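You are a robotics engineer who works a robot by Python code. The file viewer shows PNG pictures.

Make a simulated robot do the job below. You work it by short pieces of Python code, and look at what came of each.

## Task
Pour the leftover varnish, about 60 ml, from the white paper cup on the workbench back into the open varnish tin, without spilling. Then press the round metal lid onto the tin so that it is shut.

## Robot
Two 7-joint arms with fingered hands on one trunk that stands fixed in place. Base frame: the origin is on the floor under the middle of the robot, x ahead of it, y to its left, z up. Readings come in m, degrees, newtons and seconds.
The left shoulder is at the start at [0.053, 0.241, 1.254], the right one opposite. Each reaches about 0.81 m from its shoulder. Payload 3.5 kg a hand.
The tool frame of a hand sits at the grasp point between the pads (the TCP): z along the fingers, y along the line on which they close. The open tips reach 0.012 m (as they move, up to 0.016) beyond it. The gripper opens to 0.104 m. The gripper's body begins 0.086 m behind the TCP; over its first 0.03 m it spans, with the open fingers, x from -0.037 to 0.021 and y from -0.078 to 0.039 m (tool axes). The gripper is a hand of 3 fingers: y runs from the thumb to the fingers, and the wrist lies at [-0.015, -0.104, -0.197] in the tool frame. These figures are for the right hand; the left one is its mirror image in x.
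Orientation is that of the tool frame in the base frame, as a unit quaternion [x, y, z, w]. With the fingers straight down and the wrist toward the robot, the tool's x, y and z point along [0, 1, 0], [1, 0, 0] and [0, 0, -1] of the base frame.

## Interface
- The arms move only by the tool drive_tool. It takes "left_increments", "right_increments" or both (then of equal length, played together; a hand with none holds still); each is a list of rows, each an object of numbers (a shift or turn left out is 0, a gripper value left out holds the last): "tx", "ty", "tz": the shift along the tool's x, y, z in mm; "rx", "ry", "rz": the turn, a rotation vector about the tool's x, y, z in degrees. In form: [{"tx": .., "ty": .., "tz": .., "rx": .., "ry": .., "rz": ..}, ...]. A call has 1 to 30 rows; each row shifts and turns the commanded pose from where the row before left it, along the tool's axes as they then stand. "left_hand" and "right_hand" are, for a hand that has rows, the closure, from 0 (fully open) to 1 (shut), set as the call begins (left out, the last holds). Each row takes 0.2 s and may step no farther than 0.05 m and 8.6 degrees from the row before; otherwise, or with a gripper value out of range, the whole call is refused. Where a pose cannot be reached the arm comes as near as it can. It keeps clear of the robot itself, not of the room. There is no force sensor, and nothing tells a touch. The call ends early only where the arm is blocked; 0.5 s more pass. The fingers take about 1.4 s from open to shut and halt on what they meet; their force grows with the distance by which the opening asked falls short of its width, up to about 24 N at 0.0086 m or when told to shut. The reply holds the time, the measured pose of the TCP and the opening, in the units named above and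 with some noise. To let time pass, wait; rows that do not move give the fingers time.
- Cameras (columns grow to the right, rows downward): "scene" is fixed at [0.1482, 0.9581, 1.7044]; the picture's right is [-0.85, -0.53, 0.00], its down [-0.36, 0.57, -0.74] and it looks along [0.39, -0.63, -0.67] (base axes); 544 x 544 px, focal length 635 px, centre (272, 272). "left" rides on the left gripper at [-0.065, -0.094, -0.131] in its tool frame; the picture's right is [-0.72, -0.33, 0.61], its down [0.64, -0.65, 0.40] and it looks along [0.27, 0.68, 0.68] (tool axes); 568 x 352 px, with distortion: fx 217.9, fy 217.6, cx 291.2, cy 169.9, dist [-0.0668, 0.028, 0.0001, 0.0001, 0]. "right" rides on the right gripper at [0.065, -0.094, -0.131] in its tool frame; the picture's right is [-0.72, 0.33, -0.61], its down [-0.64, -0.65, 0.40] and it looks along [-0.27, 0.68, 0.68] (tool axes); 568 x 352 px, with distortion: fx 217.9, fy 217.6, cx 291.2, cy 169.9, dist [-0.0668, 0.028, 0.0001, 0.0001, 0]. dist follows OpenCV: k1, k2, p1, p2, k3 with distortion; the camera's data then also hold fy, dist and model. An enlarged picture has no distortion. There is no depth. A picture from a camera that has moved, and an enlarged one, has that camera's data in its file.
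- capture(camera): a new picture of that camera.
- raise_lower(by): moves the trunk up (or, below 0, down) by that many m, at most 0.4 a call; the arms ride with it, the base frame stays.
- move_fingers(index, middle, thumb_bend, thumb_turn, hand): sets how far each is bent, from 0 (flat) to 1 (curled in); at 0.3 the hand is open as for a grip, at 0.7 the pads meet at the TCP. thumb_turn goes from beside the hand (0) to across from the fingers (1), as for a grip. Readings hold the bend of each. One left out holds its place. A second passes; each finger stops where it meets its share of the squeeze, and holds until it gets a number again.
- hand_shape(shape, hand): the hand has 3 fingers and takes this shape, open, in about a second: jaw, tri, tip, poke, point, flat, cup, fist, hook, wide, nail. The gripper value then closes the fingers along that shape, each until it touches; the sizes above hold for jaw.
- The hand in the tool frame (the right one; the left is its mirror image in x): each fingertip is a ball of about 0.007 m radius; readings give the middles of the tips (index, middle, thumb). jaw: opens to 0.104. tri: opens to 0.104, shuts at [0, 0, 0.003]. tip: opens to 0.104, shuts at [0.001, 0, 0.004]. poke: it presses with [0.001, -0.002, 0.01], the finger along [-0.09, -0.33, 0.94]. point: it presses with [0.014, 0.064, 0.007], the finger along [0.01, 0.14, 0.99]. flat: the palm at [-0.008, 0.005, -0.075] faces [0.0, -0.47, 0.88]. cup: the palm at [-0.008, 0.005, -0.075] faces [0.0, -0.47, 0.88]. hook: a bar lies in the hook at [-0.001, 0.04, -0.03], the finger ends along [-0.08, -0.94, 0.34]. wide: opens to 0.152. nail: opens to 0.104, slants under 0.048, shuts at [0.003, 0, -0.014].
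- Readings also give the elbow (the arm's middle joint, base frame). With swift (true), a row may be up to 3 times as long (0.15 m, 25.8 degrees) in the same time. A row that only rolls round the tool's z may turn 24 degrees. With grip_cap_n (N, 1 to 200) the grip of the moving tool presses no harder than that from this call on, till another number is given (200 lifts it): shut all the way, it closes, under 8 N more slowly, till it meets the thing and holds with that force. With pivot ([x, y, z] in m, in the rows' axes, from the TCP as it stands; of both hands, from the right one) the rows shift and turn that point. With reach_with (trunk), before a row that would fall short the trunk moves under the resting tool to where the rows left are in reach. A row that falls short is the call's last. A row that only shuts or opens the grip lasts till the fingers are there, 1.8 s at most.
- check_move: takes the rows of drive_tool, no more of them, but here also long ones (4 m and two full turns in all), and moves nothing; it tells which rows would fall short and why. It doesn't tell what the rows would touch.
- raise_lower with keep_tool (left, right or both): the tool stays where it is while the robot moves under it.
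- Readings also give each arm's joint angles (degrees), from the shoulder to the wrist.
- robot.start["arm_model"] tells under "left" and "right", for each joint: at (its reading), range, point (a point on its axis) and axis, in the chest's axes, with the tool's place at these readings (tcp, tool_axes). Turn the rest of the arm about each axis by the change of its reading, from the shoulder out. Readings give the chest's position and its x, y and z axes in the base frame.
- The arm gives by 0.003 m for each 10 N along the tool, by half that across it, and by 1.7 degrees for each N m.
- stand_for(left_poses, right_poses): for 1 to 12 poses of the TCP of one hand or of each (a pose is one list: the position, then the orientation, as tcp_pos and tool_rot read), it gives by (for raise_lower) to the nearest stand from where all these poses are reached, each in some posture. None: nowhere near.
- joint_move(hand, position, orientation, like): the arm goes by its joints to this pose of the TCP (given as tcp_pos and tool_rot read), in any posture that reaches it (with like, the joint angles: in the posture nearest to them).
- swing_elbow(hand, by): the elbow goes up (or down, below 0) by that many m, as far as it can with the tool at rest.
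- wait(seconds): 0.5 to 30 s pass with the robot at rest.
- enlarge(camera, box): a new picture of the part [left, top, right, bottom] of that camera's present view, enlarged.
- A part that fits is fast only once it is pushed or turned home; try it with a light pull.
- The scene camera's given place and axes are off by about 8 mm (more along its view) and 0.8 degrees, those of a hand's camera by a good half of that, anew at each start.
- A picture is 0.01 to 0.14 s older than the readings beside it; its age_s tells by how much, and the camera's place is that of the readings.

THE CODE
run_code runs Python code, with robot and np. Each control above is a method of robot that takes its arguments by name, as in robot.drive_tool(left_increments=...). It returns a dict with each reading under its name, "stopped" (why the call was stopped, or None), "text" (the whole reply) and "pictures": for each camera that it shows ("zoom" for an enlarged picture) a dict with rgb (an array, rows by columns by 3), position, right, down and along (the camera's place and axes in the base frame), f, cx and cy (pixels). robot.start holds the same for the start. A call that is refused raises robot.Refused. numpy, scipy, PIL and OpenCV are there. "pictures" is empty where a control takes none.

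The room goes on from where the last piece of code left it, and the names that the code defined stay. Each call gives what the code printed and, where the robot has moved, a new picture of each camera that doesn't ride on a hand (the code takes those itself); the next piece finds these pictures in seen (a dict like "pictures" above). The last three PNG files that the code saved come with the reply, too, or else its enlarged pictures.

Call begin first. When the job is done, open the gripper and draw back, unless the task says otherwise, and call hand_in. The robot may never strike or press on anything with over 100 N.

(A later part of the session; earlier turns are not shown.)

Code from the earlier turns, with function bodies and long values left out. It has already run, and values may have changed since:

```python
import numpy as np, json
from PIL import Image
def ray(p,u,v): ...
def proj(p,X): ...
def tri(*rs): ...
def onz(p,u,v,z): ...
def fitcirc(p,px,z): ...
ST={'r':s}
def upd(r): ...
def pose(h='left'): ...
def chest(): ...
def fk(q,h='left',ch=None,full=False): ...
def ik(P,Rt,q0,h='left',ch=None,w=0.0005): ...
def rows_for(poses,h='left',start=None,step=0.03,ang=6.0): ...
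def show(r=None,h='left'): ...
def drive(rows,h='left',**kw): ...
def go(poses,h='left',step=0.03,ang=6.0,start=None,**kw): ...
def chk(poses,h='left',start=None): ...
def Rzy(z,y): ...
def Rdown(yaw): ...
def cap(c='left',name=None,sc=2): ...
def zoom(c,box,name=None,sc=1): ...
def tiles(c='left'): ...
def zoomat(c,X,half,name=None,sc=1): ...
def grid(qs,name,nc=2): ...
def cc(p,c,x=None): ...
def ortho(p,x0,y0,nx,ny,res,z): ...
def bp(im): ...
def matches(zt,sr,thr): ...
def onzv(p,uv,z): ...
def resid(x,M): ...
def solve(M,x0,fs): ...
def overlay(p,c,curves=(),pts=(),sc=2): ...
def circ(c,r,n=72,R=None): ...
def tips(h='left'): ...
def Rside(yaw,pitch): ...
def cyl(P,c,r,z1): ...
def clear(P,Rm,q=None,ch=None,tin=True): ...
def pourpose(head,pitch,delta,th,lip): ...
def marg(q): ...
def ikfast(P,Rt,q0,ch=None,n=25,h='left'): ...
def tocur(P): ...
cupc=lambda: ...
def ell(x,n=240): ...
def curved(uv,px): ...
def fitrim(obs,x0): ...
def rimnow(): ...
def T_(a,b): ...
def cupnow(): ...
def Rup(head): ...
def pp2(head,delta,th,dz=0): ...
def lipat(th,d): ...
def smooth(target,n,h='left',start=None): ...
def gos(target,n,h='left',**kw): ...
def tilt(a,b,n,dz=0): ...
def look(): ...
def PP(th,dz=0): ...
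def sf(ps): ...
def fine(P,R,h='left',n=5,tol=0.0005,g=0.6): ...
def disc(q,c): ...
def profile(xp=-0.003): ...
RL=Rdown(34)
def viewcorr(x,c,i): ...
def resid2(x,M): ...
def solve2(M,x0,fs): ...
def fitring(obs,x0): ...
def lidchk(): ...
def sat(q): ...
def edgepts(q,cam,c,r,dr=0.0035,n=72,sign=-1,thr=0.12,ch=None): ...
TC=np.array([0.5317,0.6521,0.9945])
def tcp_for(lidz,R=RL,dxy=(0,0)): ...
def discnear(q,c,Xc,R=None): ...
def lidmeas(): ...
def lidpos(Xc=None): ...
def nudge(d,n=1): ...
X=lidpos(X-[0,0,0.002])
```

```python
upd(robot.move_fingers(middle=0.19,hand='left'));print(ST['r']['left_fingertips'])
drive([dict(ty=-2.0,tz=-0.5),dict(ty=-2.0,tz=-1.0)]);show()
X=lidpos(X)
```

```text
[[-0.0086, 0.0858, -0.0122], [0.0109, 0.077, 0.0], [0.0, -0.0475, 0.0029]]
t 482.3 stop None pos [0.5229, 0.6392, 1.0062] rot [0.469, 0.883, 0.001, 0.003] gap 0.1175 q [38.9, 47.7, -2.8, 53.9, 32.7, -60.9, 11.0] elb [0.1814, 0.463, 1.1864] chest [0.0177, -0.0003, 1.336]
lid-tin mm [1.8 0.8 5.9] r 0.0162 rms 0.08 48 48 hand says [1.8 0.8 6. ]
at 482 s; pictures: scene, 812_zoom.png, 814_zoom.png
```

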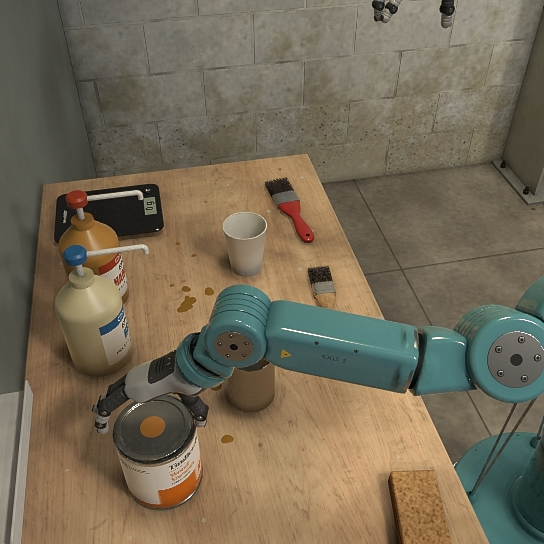

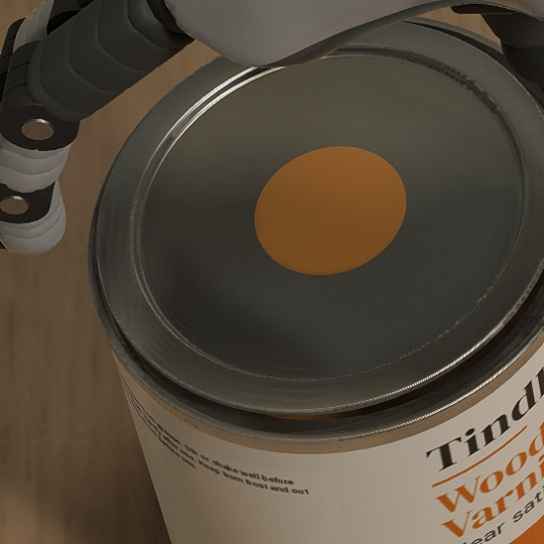

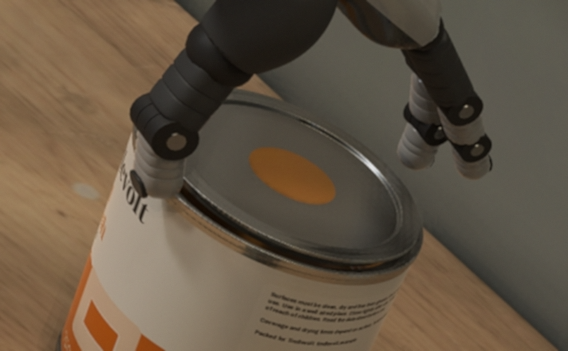

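```python
nudge([0,0,0.012],2);nudge([0,0,0.04],3);show()
X=lidpos(X)
qs=zoomat('scene',X,55);qr=zoomat('right',X,22)
pl=cap('left');u,v=proj(pl,X)[0];print(u,v)
ql=zoomat('left',X,55)
for q,n in((qs,'a'),(qr,'b'),(ql,'c')):
    im=Image.fromarray(q['rgb']);im=im.resize((im.width*2,im.height*2),Image.LANCZOS)
    a=np.clip((np.array(im)/255.)**0.7*255,0,255).astype(np.uint8);Image.fromarray(a).save(n+'.png')
```

```text
t 484.1 stop None pos [0.5234, 0.6394, 1.057] rot [0.469, 0.883, 0.001, 0.003] gap 0.1169 q [41.5, 50.3, -2.5, 59.3, 33.3, -68.5, 12.0] elb [0.1794, 0.4708, 1.2033] chest [0.0176, -0.0003, 1.336]
lid-tin mm [1.8 0.8 5.9] r 0.0162 rms 0.09 48 48 hand says [1.8 0.8 5.9]
320.6699116473565 218.21094131079812
at 484 s; pictures: scene, a.png, b.png, c.png
```

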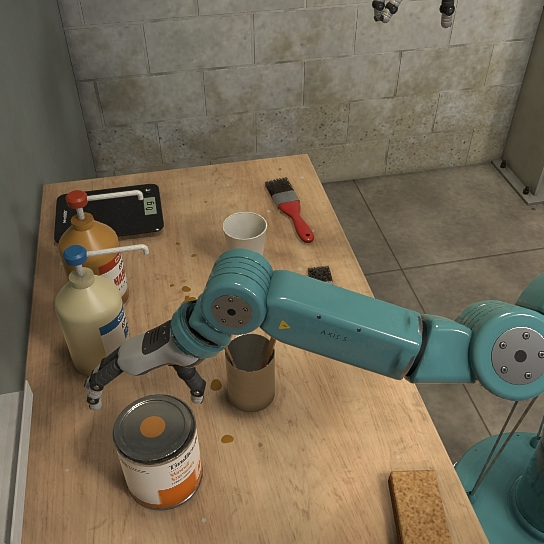

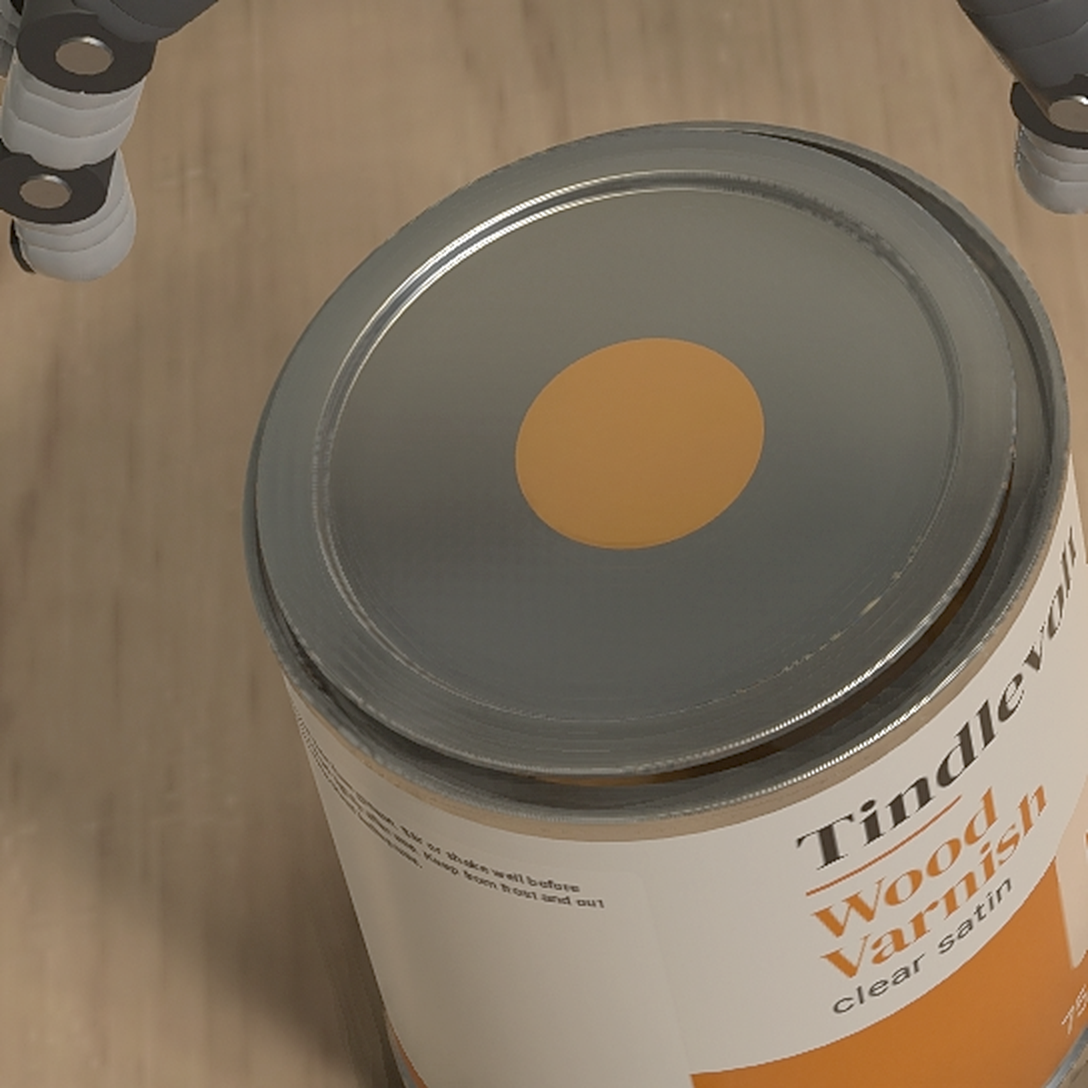

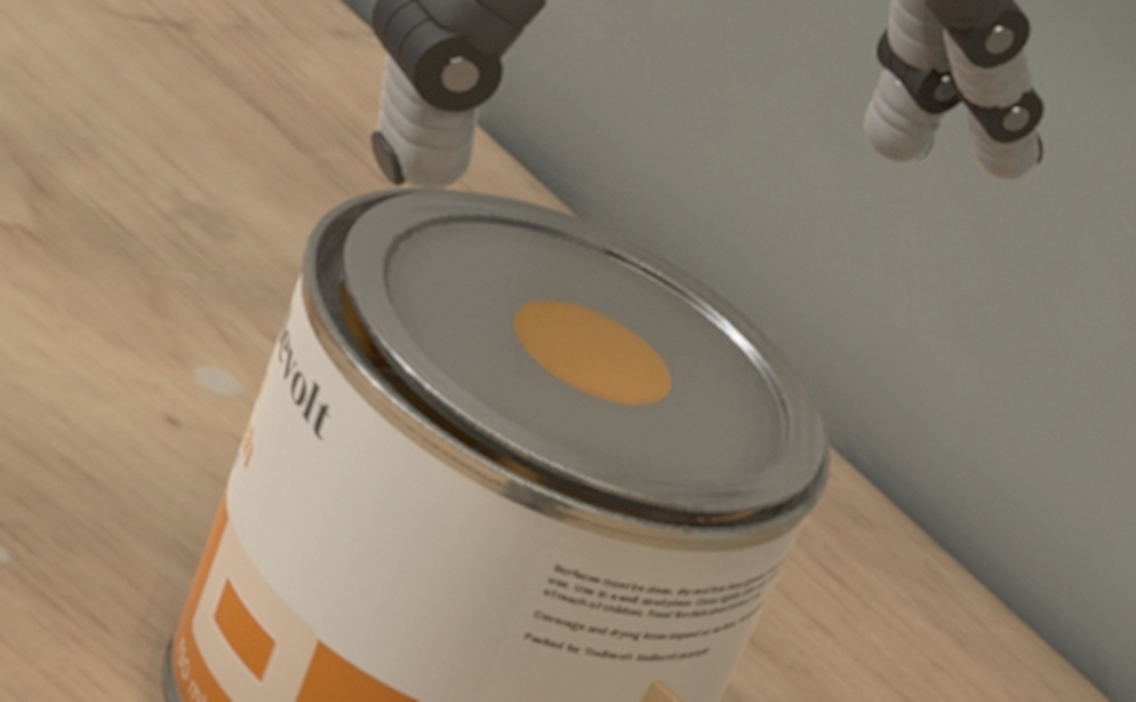

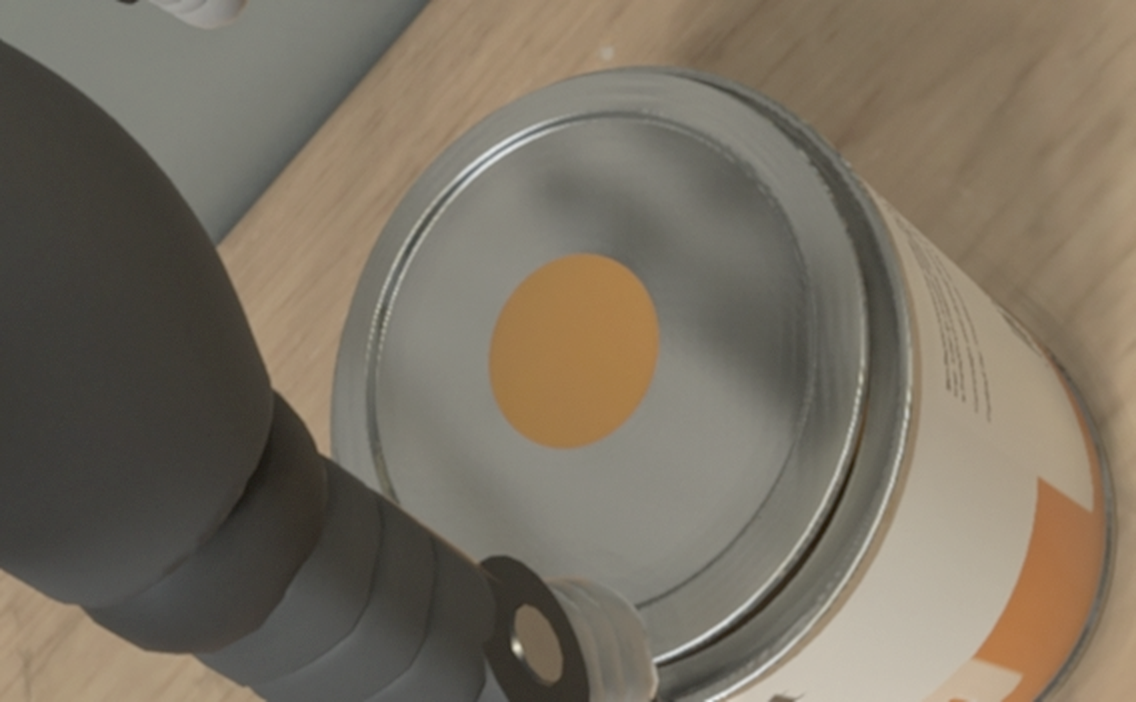

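```python
cv=[circ(X+[0,0,0.0007],0.0493),circ(TC,0.0463),circ(TC+[0,0,0.003],0.0535)]
Image.fromarray(overlay(qs,'scene',cv,sc=2)).save('a.png');Image.fromarray(overlay(qr,'right',cv,sc=2)).save('b.png');Image.fromarray(overlay(ql,'left',cv,sc=2)).save('c.png')
```

```text
at 484 s; pictures: a.png, b.png, c.png
```

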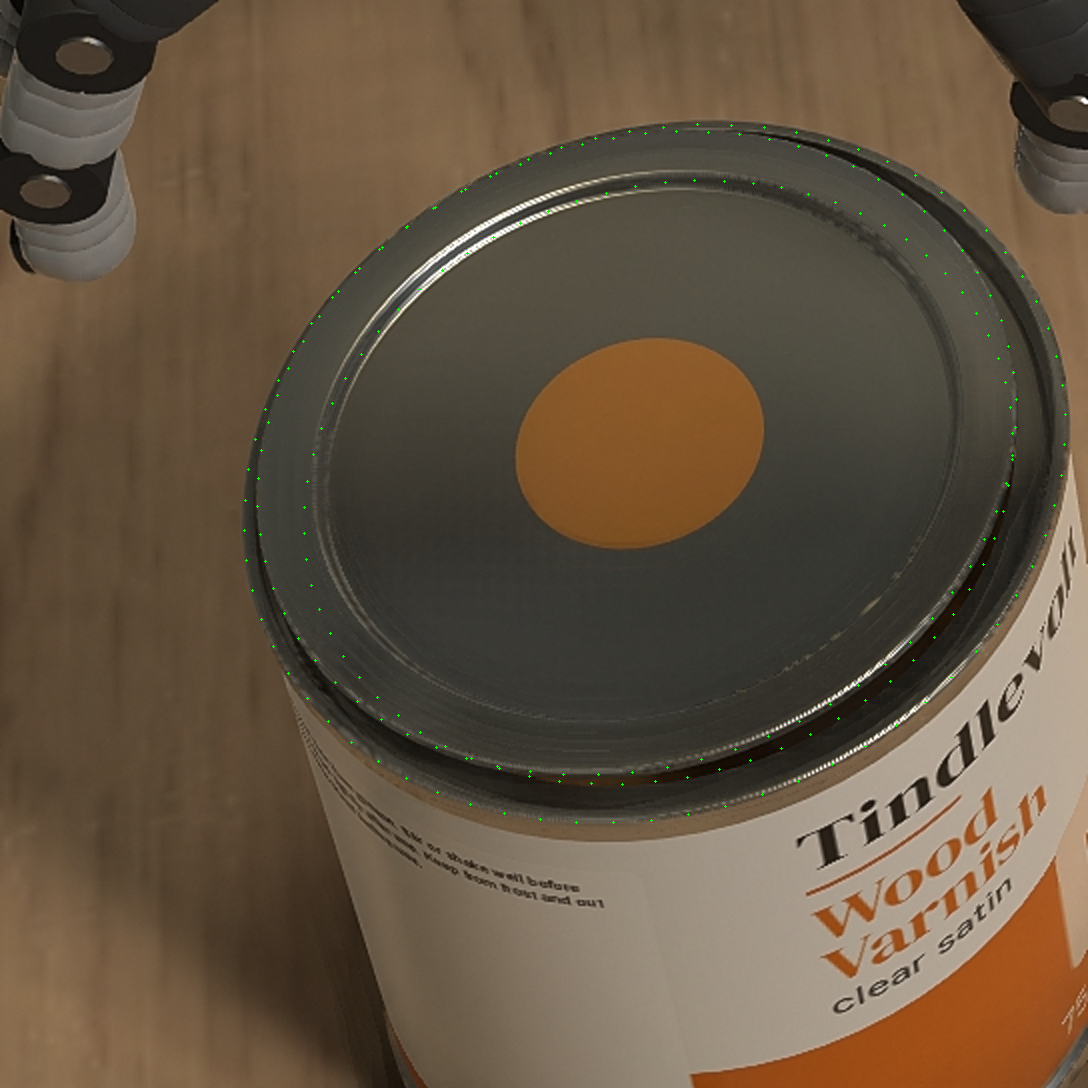

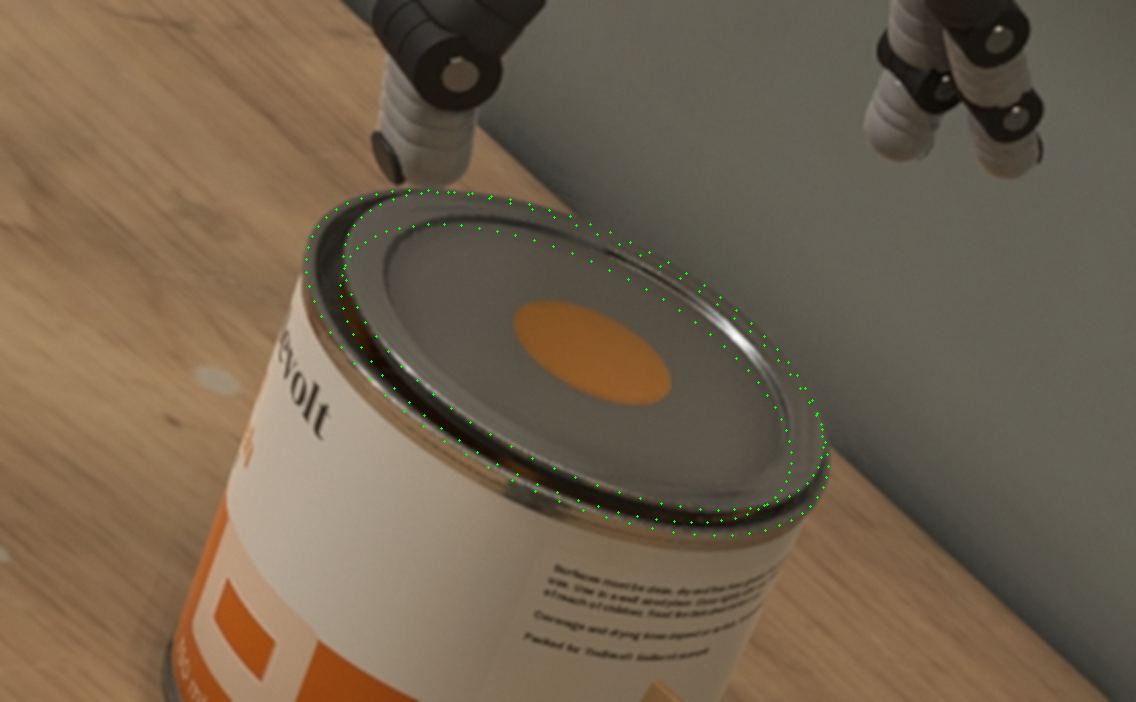

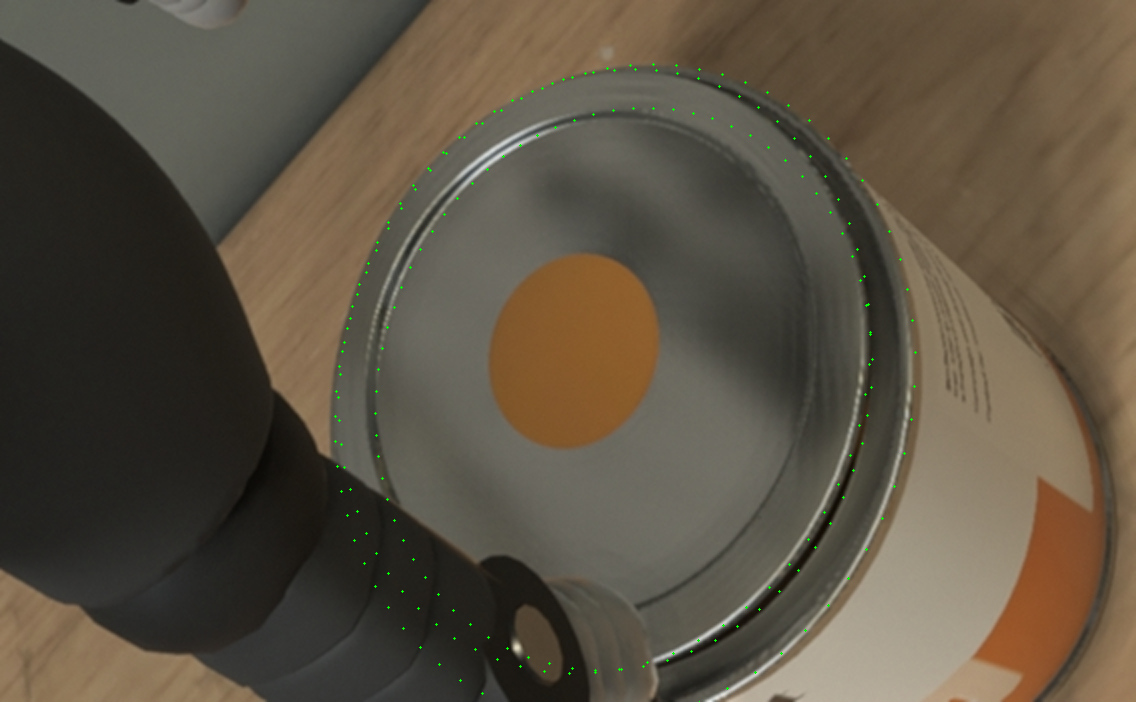

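```python
dirn=(X-TC)[:2];dirn/=np.linalg.norm(dirn);print(dirn)
ft=np.array(ST['r']['left_fingertips']);print(ft)
tipT=np.r_[TC[:2]+dirn*0.0615,1.0045]
P=tipT-RL.apply(ft[1]);print(P, (P+RL.apply(ft)-TC).round(4), np.linalg.norm((P+RL.apply(ft)-TC)[:,:2],axis=1))
go([(P+[0,0,0.02],RL)],step=0.012);fine(P+[0,0,0.012],RL,tol=0.0007,n=3)
go([(P,RL)],step=0.004)
t=tips();print((t-TC).round(4),np.linalg.norm((t-TC)[:,:2],axis=1))
X=lidpos(X)
```

```text
[0.9208 0.39  ]
[[-0.0086  0.0858 -0.0122]
 [ 0.0109  0.077   0.    ]
 [-0.0001 -0.0448  0.0023]]
[0.5306 0.624  1.0045] [[ 0.0748  0.0127  0.0222]
 [ 0.0566  0.024   0.01  ]
 [-0.0382 -0.0532  0.0077]] [0.0759 0.0615 0.0655]
err mm [-0.9888 -0.0922 -0.2   ] deg 0.24
t 485.3 stop None pos [0.5296, 0.6239, 1.0243] rot [0.471, 0.882, -0.001, 0.0] gap 0.1169 q [39.8, 47.5, -3.5, 58.1, 31.2, -65.2, 13.6] elb [0.186, 0.4601, 1.1898] chest [0.0176, -0.0003, 1.336]
fine 2 [-1.7888  0.4078  0.3   ] 0.4
err mm [ 1.2112 -0.5922 -0.7   ] deg 0.35
t 488.1 stop None pos [0.5318, 0.6234, 1.0038] rot [0.472, 0.882, -0.001, -0.001] gap 0.1169 q [39.3, 46.2, -3.9, 55.6, 30.7, -62.2, 13.2] elb [0.1832, 0.4576, 1.1847] chest [0.0177, -0.0004, 1.336]
[[ 0.0763  0.0118  0.0213]
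 [ 0.0581  0.0231  0.0091]
 [-0.0371 -0.0536  0.0071]] [0.0772 0.0625 0.0652]
lid-tin mm [1.8 0.8 5.8] r 0.0162 rms 0.12 48 48 hand says [1.8 0.8 5.9]
at 488 s; pictures: scene, 836_zoom.png, 838_zoom.png
```

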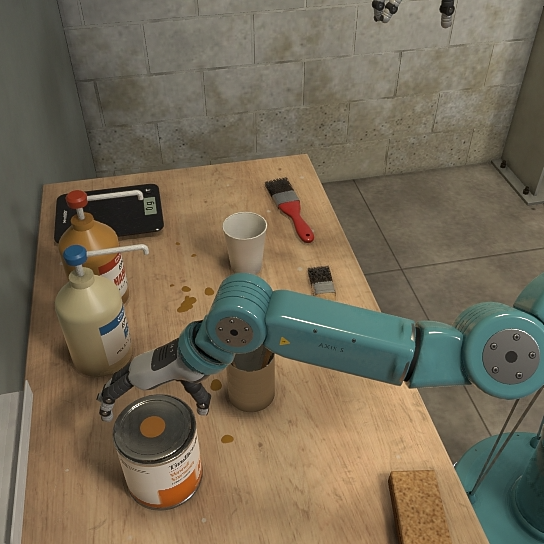

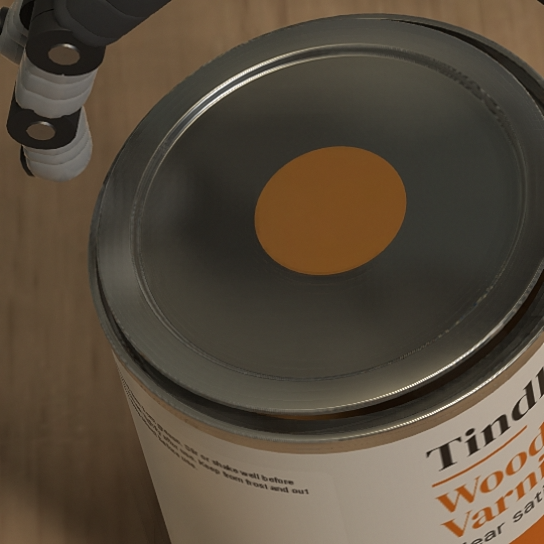

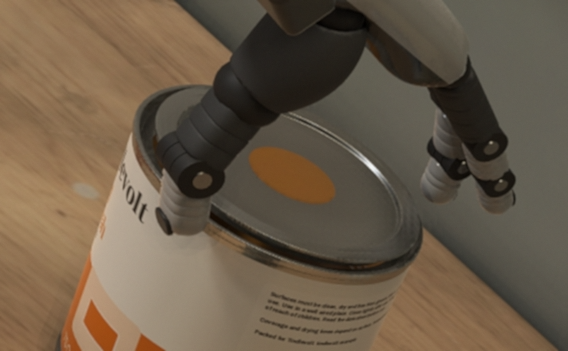

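```python
nudge([0,0,0.0025],1)
def rep():
    t=tips();print('tip r',np.linalg.norm((t-TC)[1,:2]).round(4),'z',t[1,2].round(4),'ang',np.degrees(np.arctan2(*(t-TC)[1,1::-1])).round(1),ST['r']['left_fingertips'][1],'thumb r',np.linalg.norm((t-TC)[2,:2]).round(4))
rep()
for m in (0.205,0.215,0.222,0.229,0.236):
    upd(robot.move_fingers(middle=m,hand='left'));print(m,end=' ');rep()
    X=lidpos(X)
    if (X-TC)[:2]@dirn<0.0005: break
```

```text
tip r 0.0621 z 1.0075 ang 20.8 [0.0109, 0.077, 0.0] thumb r 0.0663
0.205 tip r 0.061 z 1.0081 ang 20.1 [0.0106, 0.0757, -0.0005] thumb r 0.0661
lid-tin mm [1.8 0.8 6. ] r 0.0162 rms 0.08 48 48 hand says [1.8 0.8 5.8]
0.215 tip r 0.0606 z 1.0067 ang 20.8 [0.0115, 0.0755, 0.0008] thumb r 0.0662
lid-tin mm [1.8 0.8 5.9] r 0.0162 rms 0.07 48 48 hand says [1.8 0.8 6. ]
0.222 tip r 0.059 z 1.0056 ang 19.2 [0.0103, 0.0734, 0.0021] thumb r 0.0661
lid-tin mm [1.5 0.6 5.8] r 0.0162 rms 0.08 48 48 hand says [1.8 0.8 5.9]
0.229 tip r 0.0589 z 1.0055 ang 19.2 [0.0103, 0.0734, 0.0021] thumb r 0.0661
lid-tin mm [1.5 0.6 5.8] r 0.0162 rms 0.09 48 48 hand says [1.5 0.6 5.8]
0.236 tip r 0.0566 z 1.0066 ang 19.0 [0.0108, 0.0711, 0.0011] thumb r 0.0662
lid-tin mm [-0.4 -0.2  5.8] r 0.0162 rms 0.09 48 48 hand says [1.5 0.6 5.8]
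at 493 s; pictures: scene, 860_zoom.png, 863_zoom.png, 865_zoom.png
```

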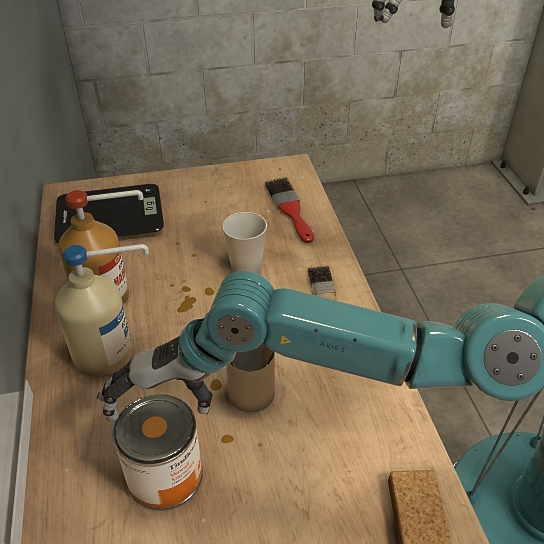

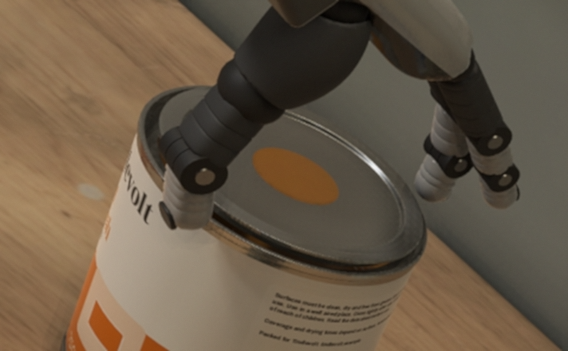

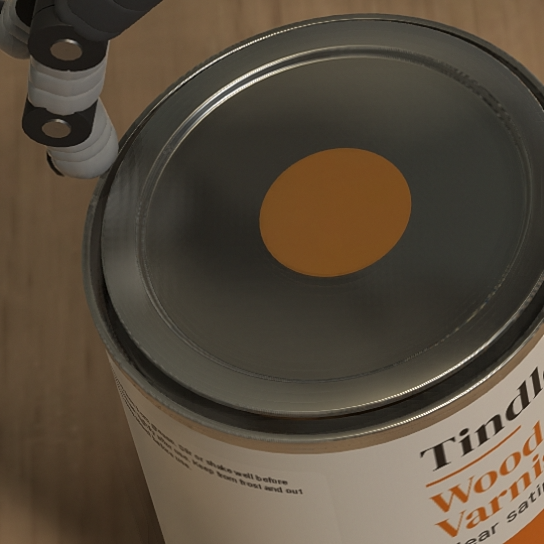

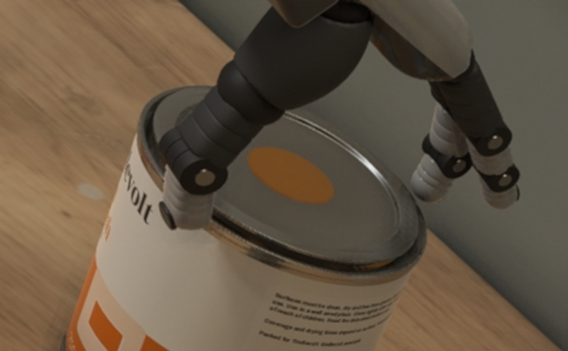

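```python
upd(robot.move_fingers(middle=0.18,hand='left'))
nudge([0,0,0.012],2);nudge([0,0,0.05],3);show()
X=lidpos(X)
r=upd(robot.hand_shape(shape='fist',hand='left'));print(r['text'][:1500])
p,rr=pose()
qs=zoomat('scene',p+[0,0,0.01],80,'a');qr=zoomat('right',p+[0,0,0.0],40,'b',2);cap('left','c')
```

```text
t 495.7 stop None pos [0.5315, 0.6228, 1.0713] rot [0.471, 0.882, 0.0, -0.001] gap 0.1171 q [43.3, 49.4, -3.5, 61.7, 31.6, -71.9, 13.8] elb [0.1857, 0.4681, 1.204] chest [0.0176, -0.0005, 1.336]
lid-tin mm [-0.4 -0.2  5.8] r 0.0162 rms 0.09 48 48 hand says [-0.4 -0.2  5.8]
clock: 497.3
left_tcp_pos: [0.5315, 0.6231, 1.0709]
left_tool_rot: [0.472, 0.882, 0.0, -0.001]
left_finger_gap: 0.0
left_shape: fist
left_bend: [0.99, 0.97, 0.88, 0.67]
left_fingertips: [[-0.0052, -0.0053, -0.0561], [0.0095, -0.0081, -0.0517], [-0.0205, 0.0212, -0.0203]]
left_joint angles: [43.3, 49.4, -3.5, 61.7, 31.6, -71.8, 13.8]
left_elbow: [0.1857, 0.4681, 1.204]
right_tcp_pos: [0.4976, 0.0173, 1.3306]
right_tool_rot: [0.3, 0.946, 0.122, -0.017]
right_finger_gap: 0.1036
right_shape: jaw
right_bend: [0.3, 0.3, 0.3, 0.97]
right_fingertips: [[0.0059, 0.0584, 0.003], [-0.011, 0.059, 0.0041], [0.0001, -0.0593, 0.0021]]
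right_joint angles: [94.9, 23.0, -61.6, 89.6, -93.7, 69.5, -165.4]
right_elbow: [0.3221, -0.3363, 1.3575]
trunk travel left (down, up): [-0.43, 0.324]
chest position: [0.0176, -0.0003, 1.336]
chest axes: [[0.9989, 0.0, -0.0471], [0.0, 1.0, 0.0], [0.0471, 0.0, 0.9989]]
at 497 s; pictures: scene, a.png, b.png, c.png
```

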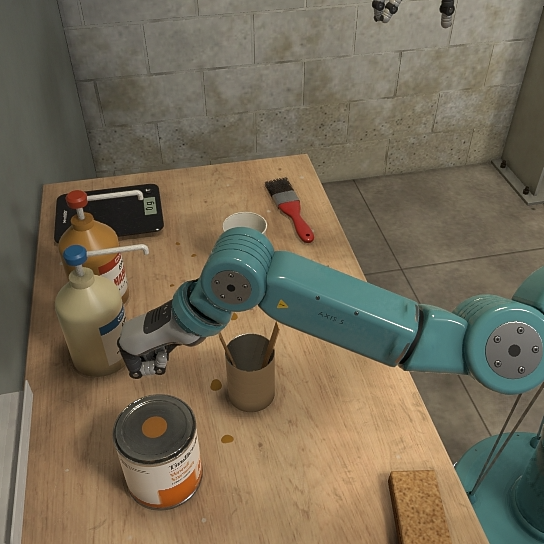

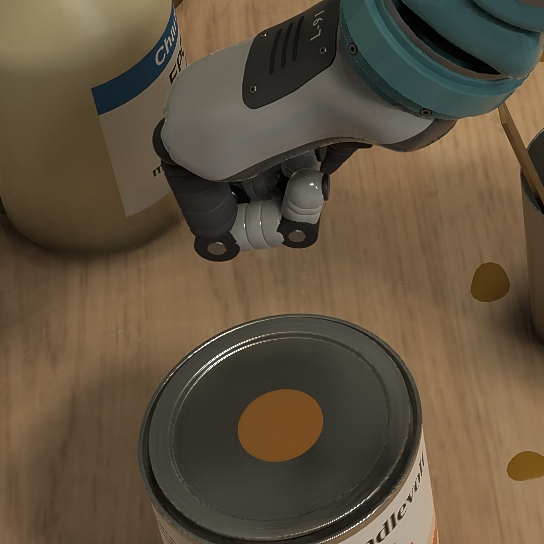

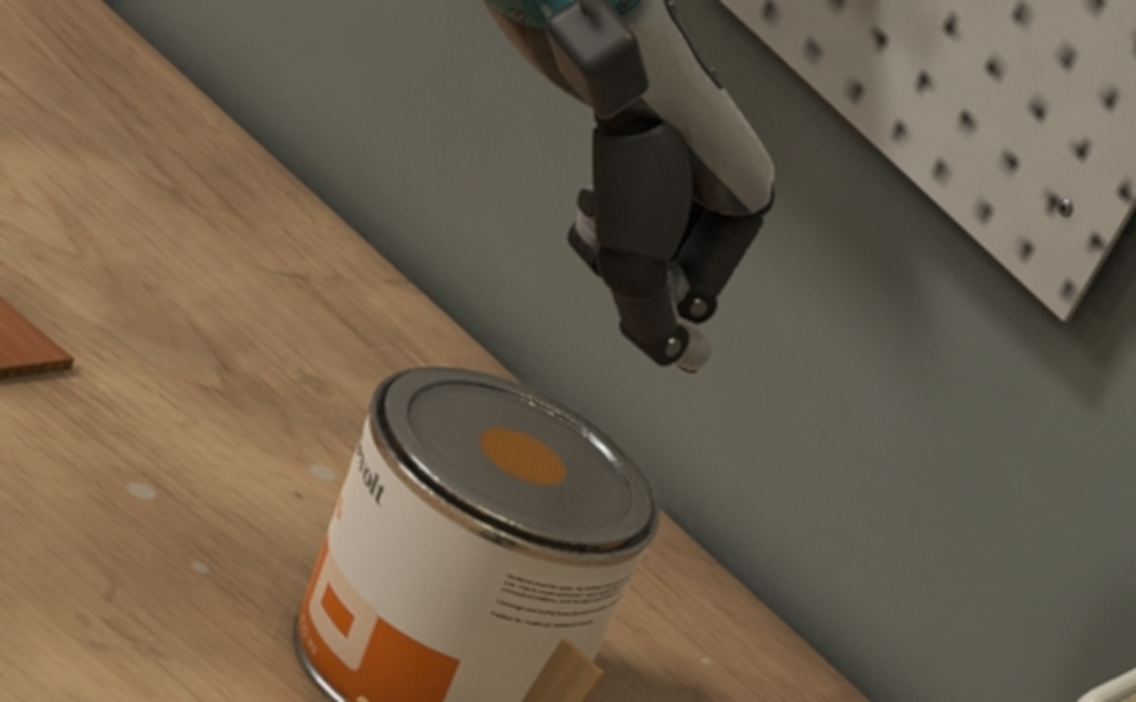

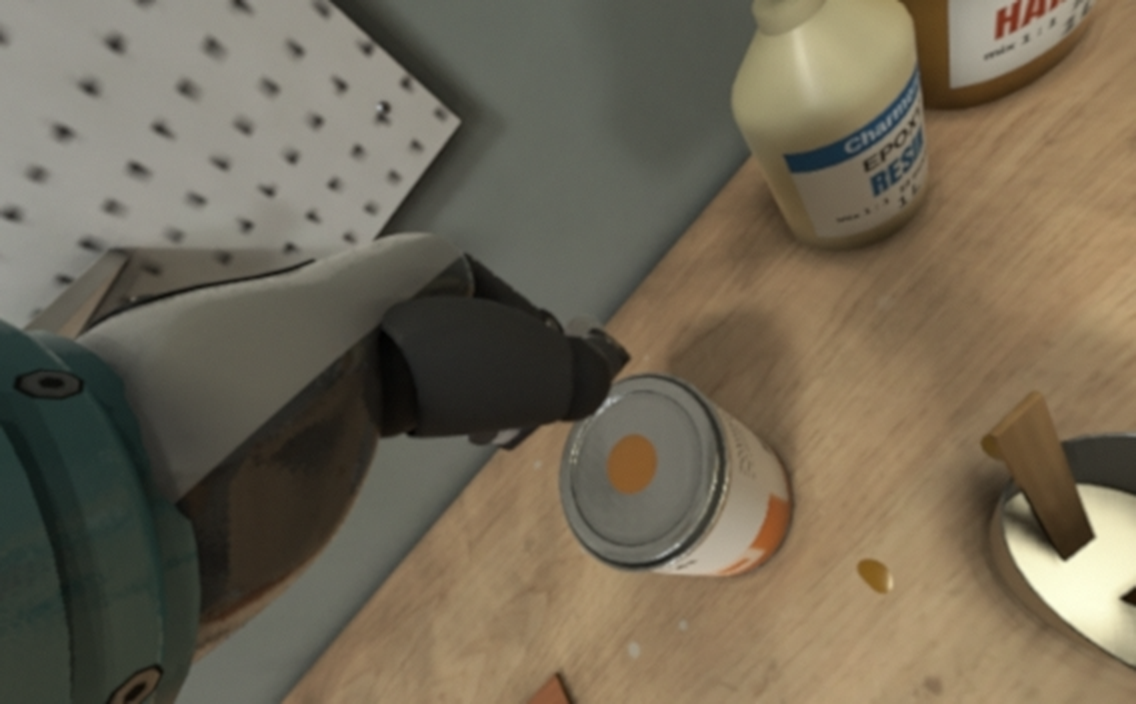

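```python
r=upd(robot.move_fingers(thumb_bend=0.1,thumb_turn=0.1,hand='left'));print(r['left_bend'],r['left_fingertips'],r['stopped'])
r=upd(robot.wait(seconds=0.7));print(r['left_bend'],r['left_fingertips'])
p,rr=pose()
qs=zoomat('scene',p+[0,0,0.03],55,'a',2);qr=zoomat('right',p+[0,0,0.03],30,'b',2);pl=cap('left','c')
```

```text
[1.0, 1.0, 0.07, 0.56] [[-0.0052, -0.0055, -0.0578], [0.0096, -0.0069, -0.0567], [-0.0651, -0.068, -0.0215]] None
[1.0, 1.0, 0.15, 0.42] [[-0.0052, -0.0055, -0.0578], [0.0096, -0.0069, -0.0567], [-0.0826, -0.0642, -0.0371]]
at 499 s; pictures: scene, a.png, b.png, c.png
```

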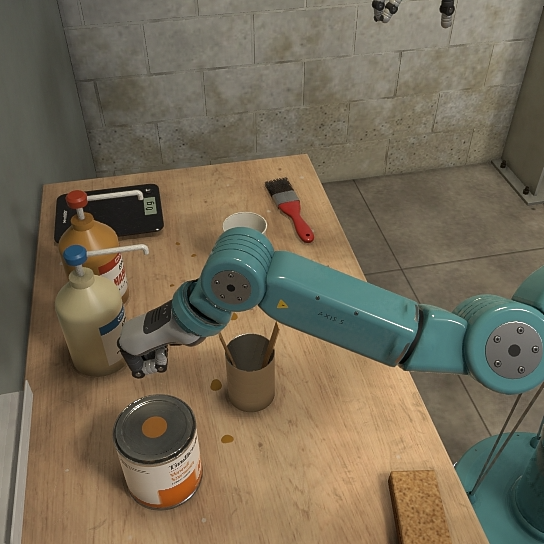

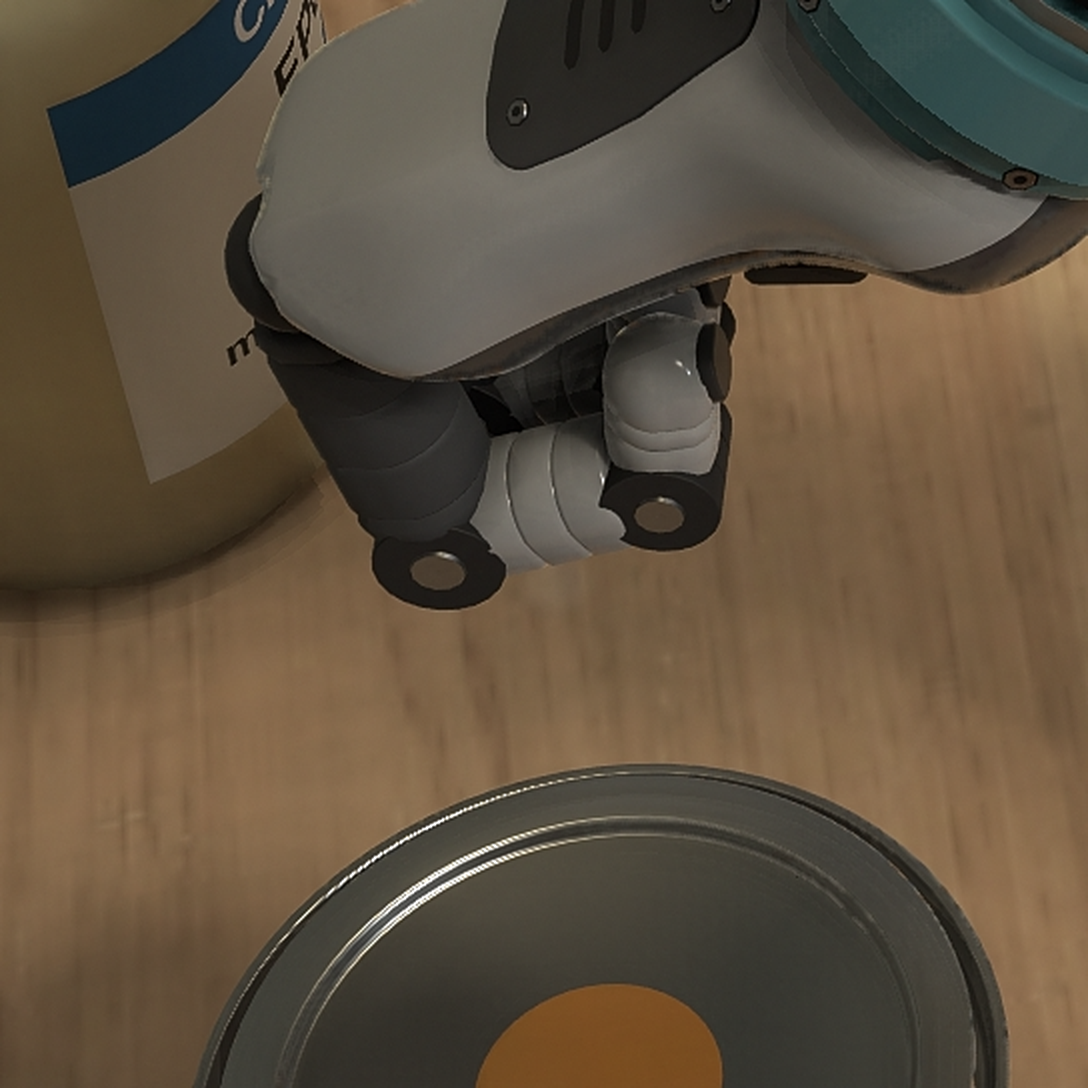

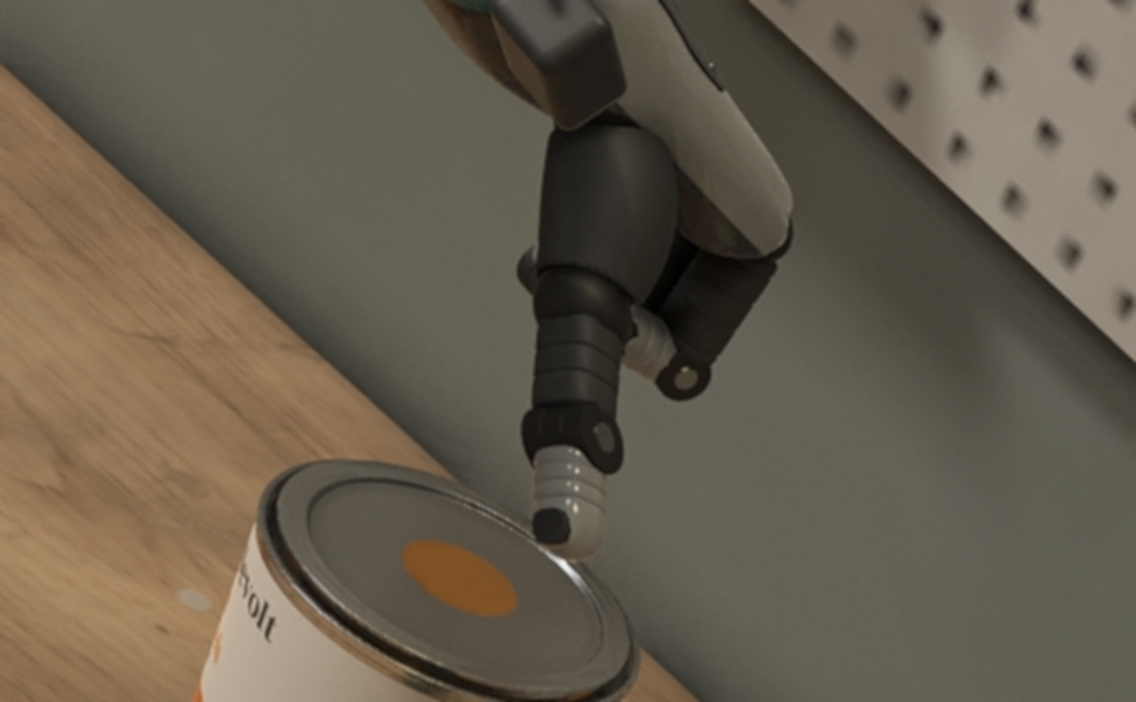

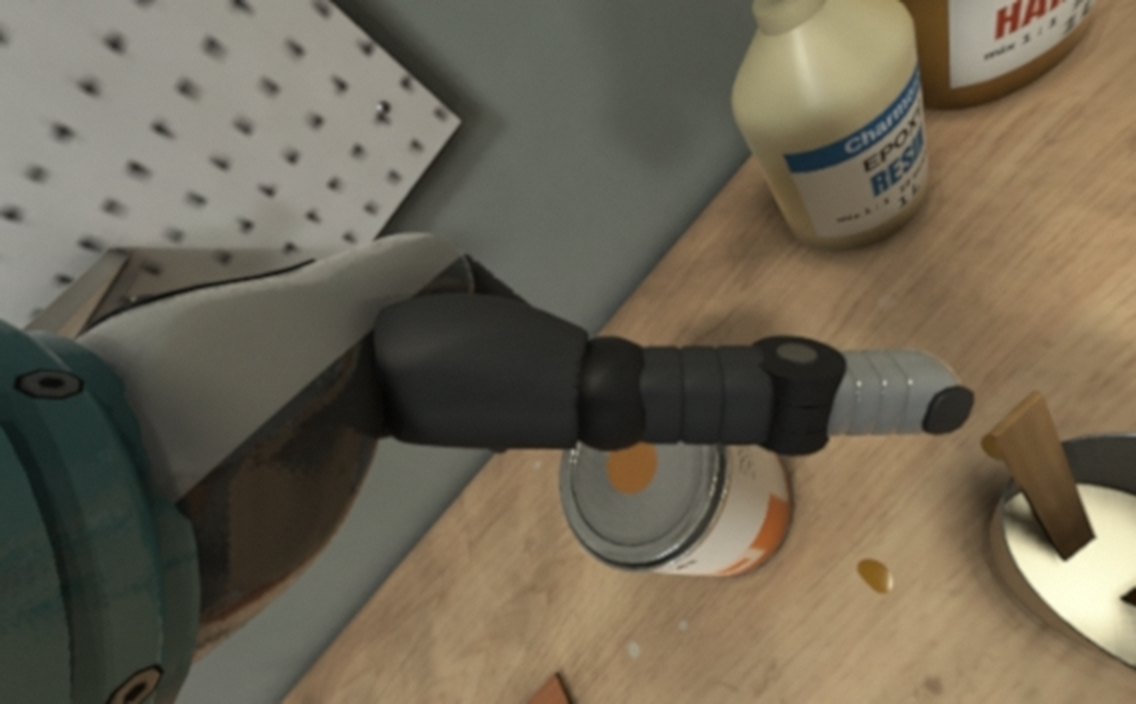

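```python
p,rr=pose()
def ontoolx(cam,uv,x):
    o,d=cam['position'],(cam['right']*(uv[0]-cam['cx'])/cam['f']+cam['down']*(uv[1]-cam['cy'])/cam['f']+cam['along'])
    ot=rr.inv().apply(o-p);dt=rr.inv().apply(d);s=(x-ot[0])/dt[0];return ot+s*dt
cs,cr=cc(qs,'scene'),cc(qr,'right')
for x in (0.017,0.02,0.023): print('mid PIP',ontoolx(cs,(437/2,571/2),x).round(4),'DIP',ontoolx(cs,(659/2,515/2),x).round(4))
for x in (-0.013,-0.016,-0.019): print('idx PIP',ontoolx(cr,(686/2,378/2),x).round(4))
r=upd(robot.move_fingers(thumb_bend=0.1,thumb_turn=1.0,hand='left'))
r=upd(robot.wait(seconds=1.5));print(r['left_bend'],r['left_fingertips'])
qs2=zoomat('scene',p+[0,0,0.03],70,'a',1);qr2=zoomat('right',p+[0,0,0.03],30,'b',2);pl=zoom('left',[200,100,440,280],'c',2)
```

```text
mid PIP [ 0.017   0.0236 -0.0287] DIP [ 0.017  -0.0046 -0.0389]
mid PIP [ 0.02    0.0226 -0.0325] DIP [ 0.02   -0.0054 -0.0426]
mid PIP [ 0.023   0.0216 -0.0363] DIP [ 0.023  -0.0062 -0.0463]
idx PIP [-0.013   0.0235 -0.033 ]
idx PIP [-0.016   0.0201 -0.0352]
idx PIP [-0.019   0.0168 -0.0374]
[1.0, 1.0, 0.03, 1.0] [[-0.0052, -0.0055, -0.0578], [0.0096, -0.0069, -0.0567], [-0.0002, -0.0751, -0.006]]
at 502 s; pictures: scene, a.png, b.png, c.png
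```

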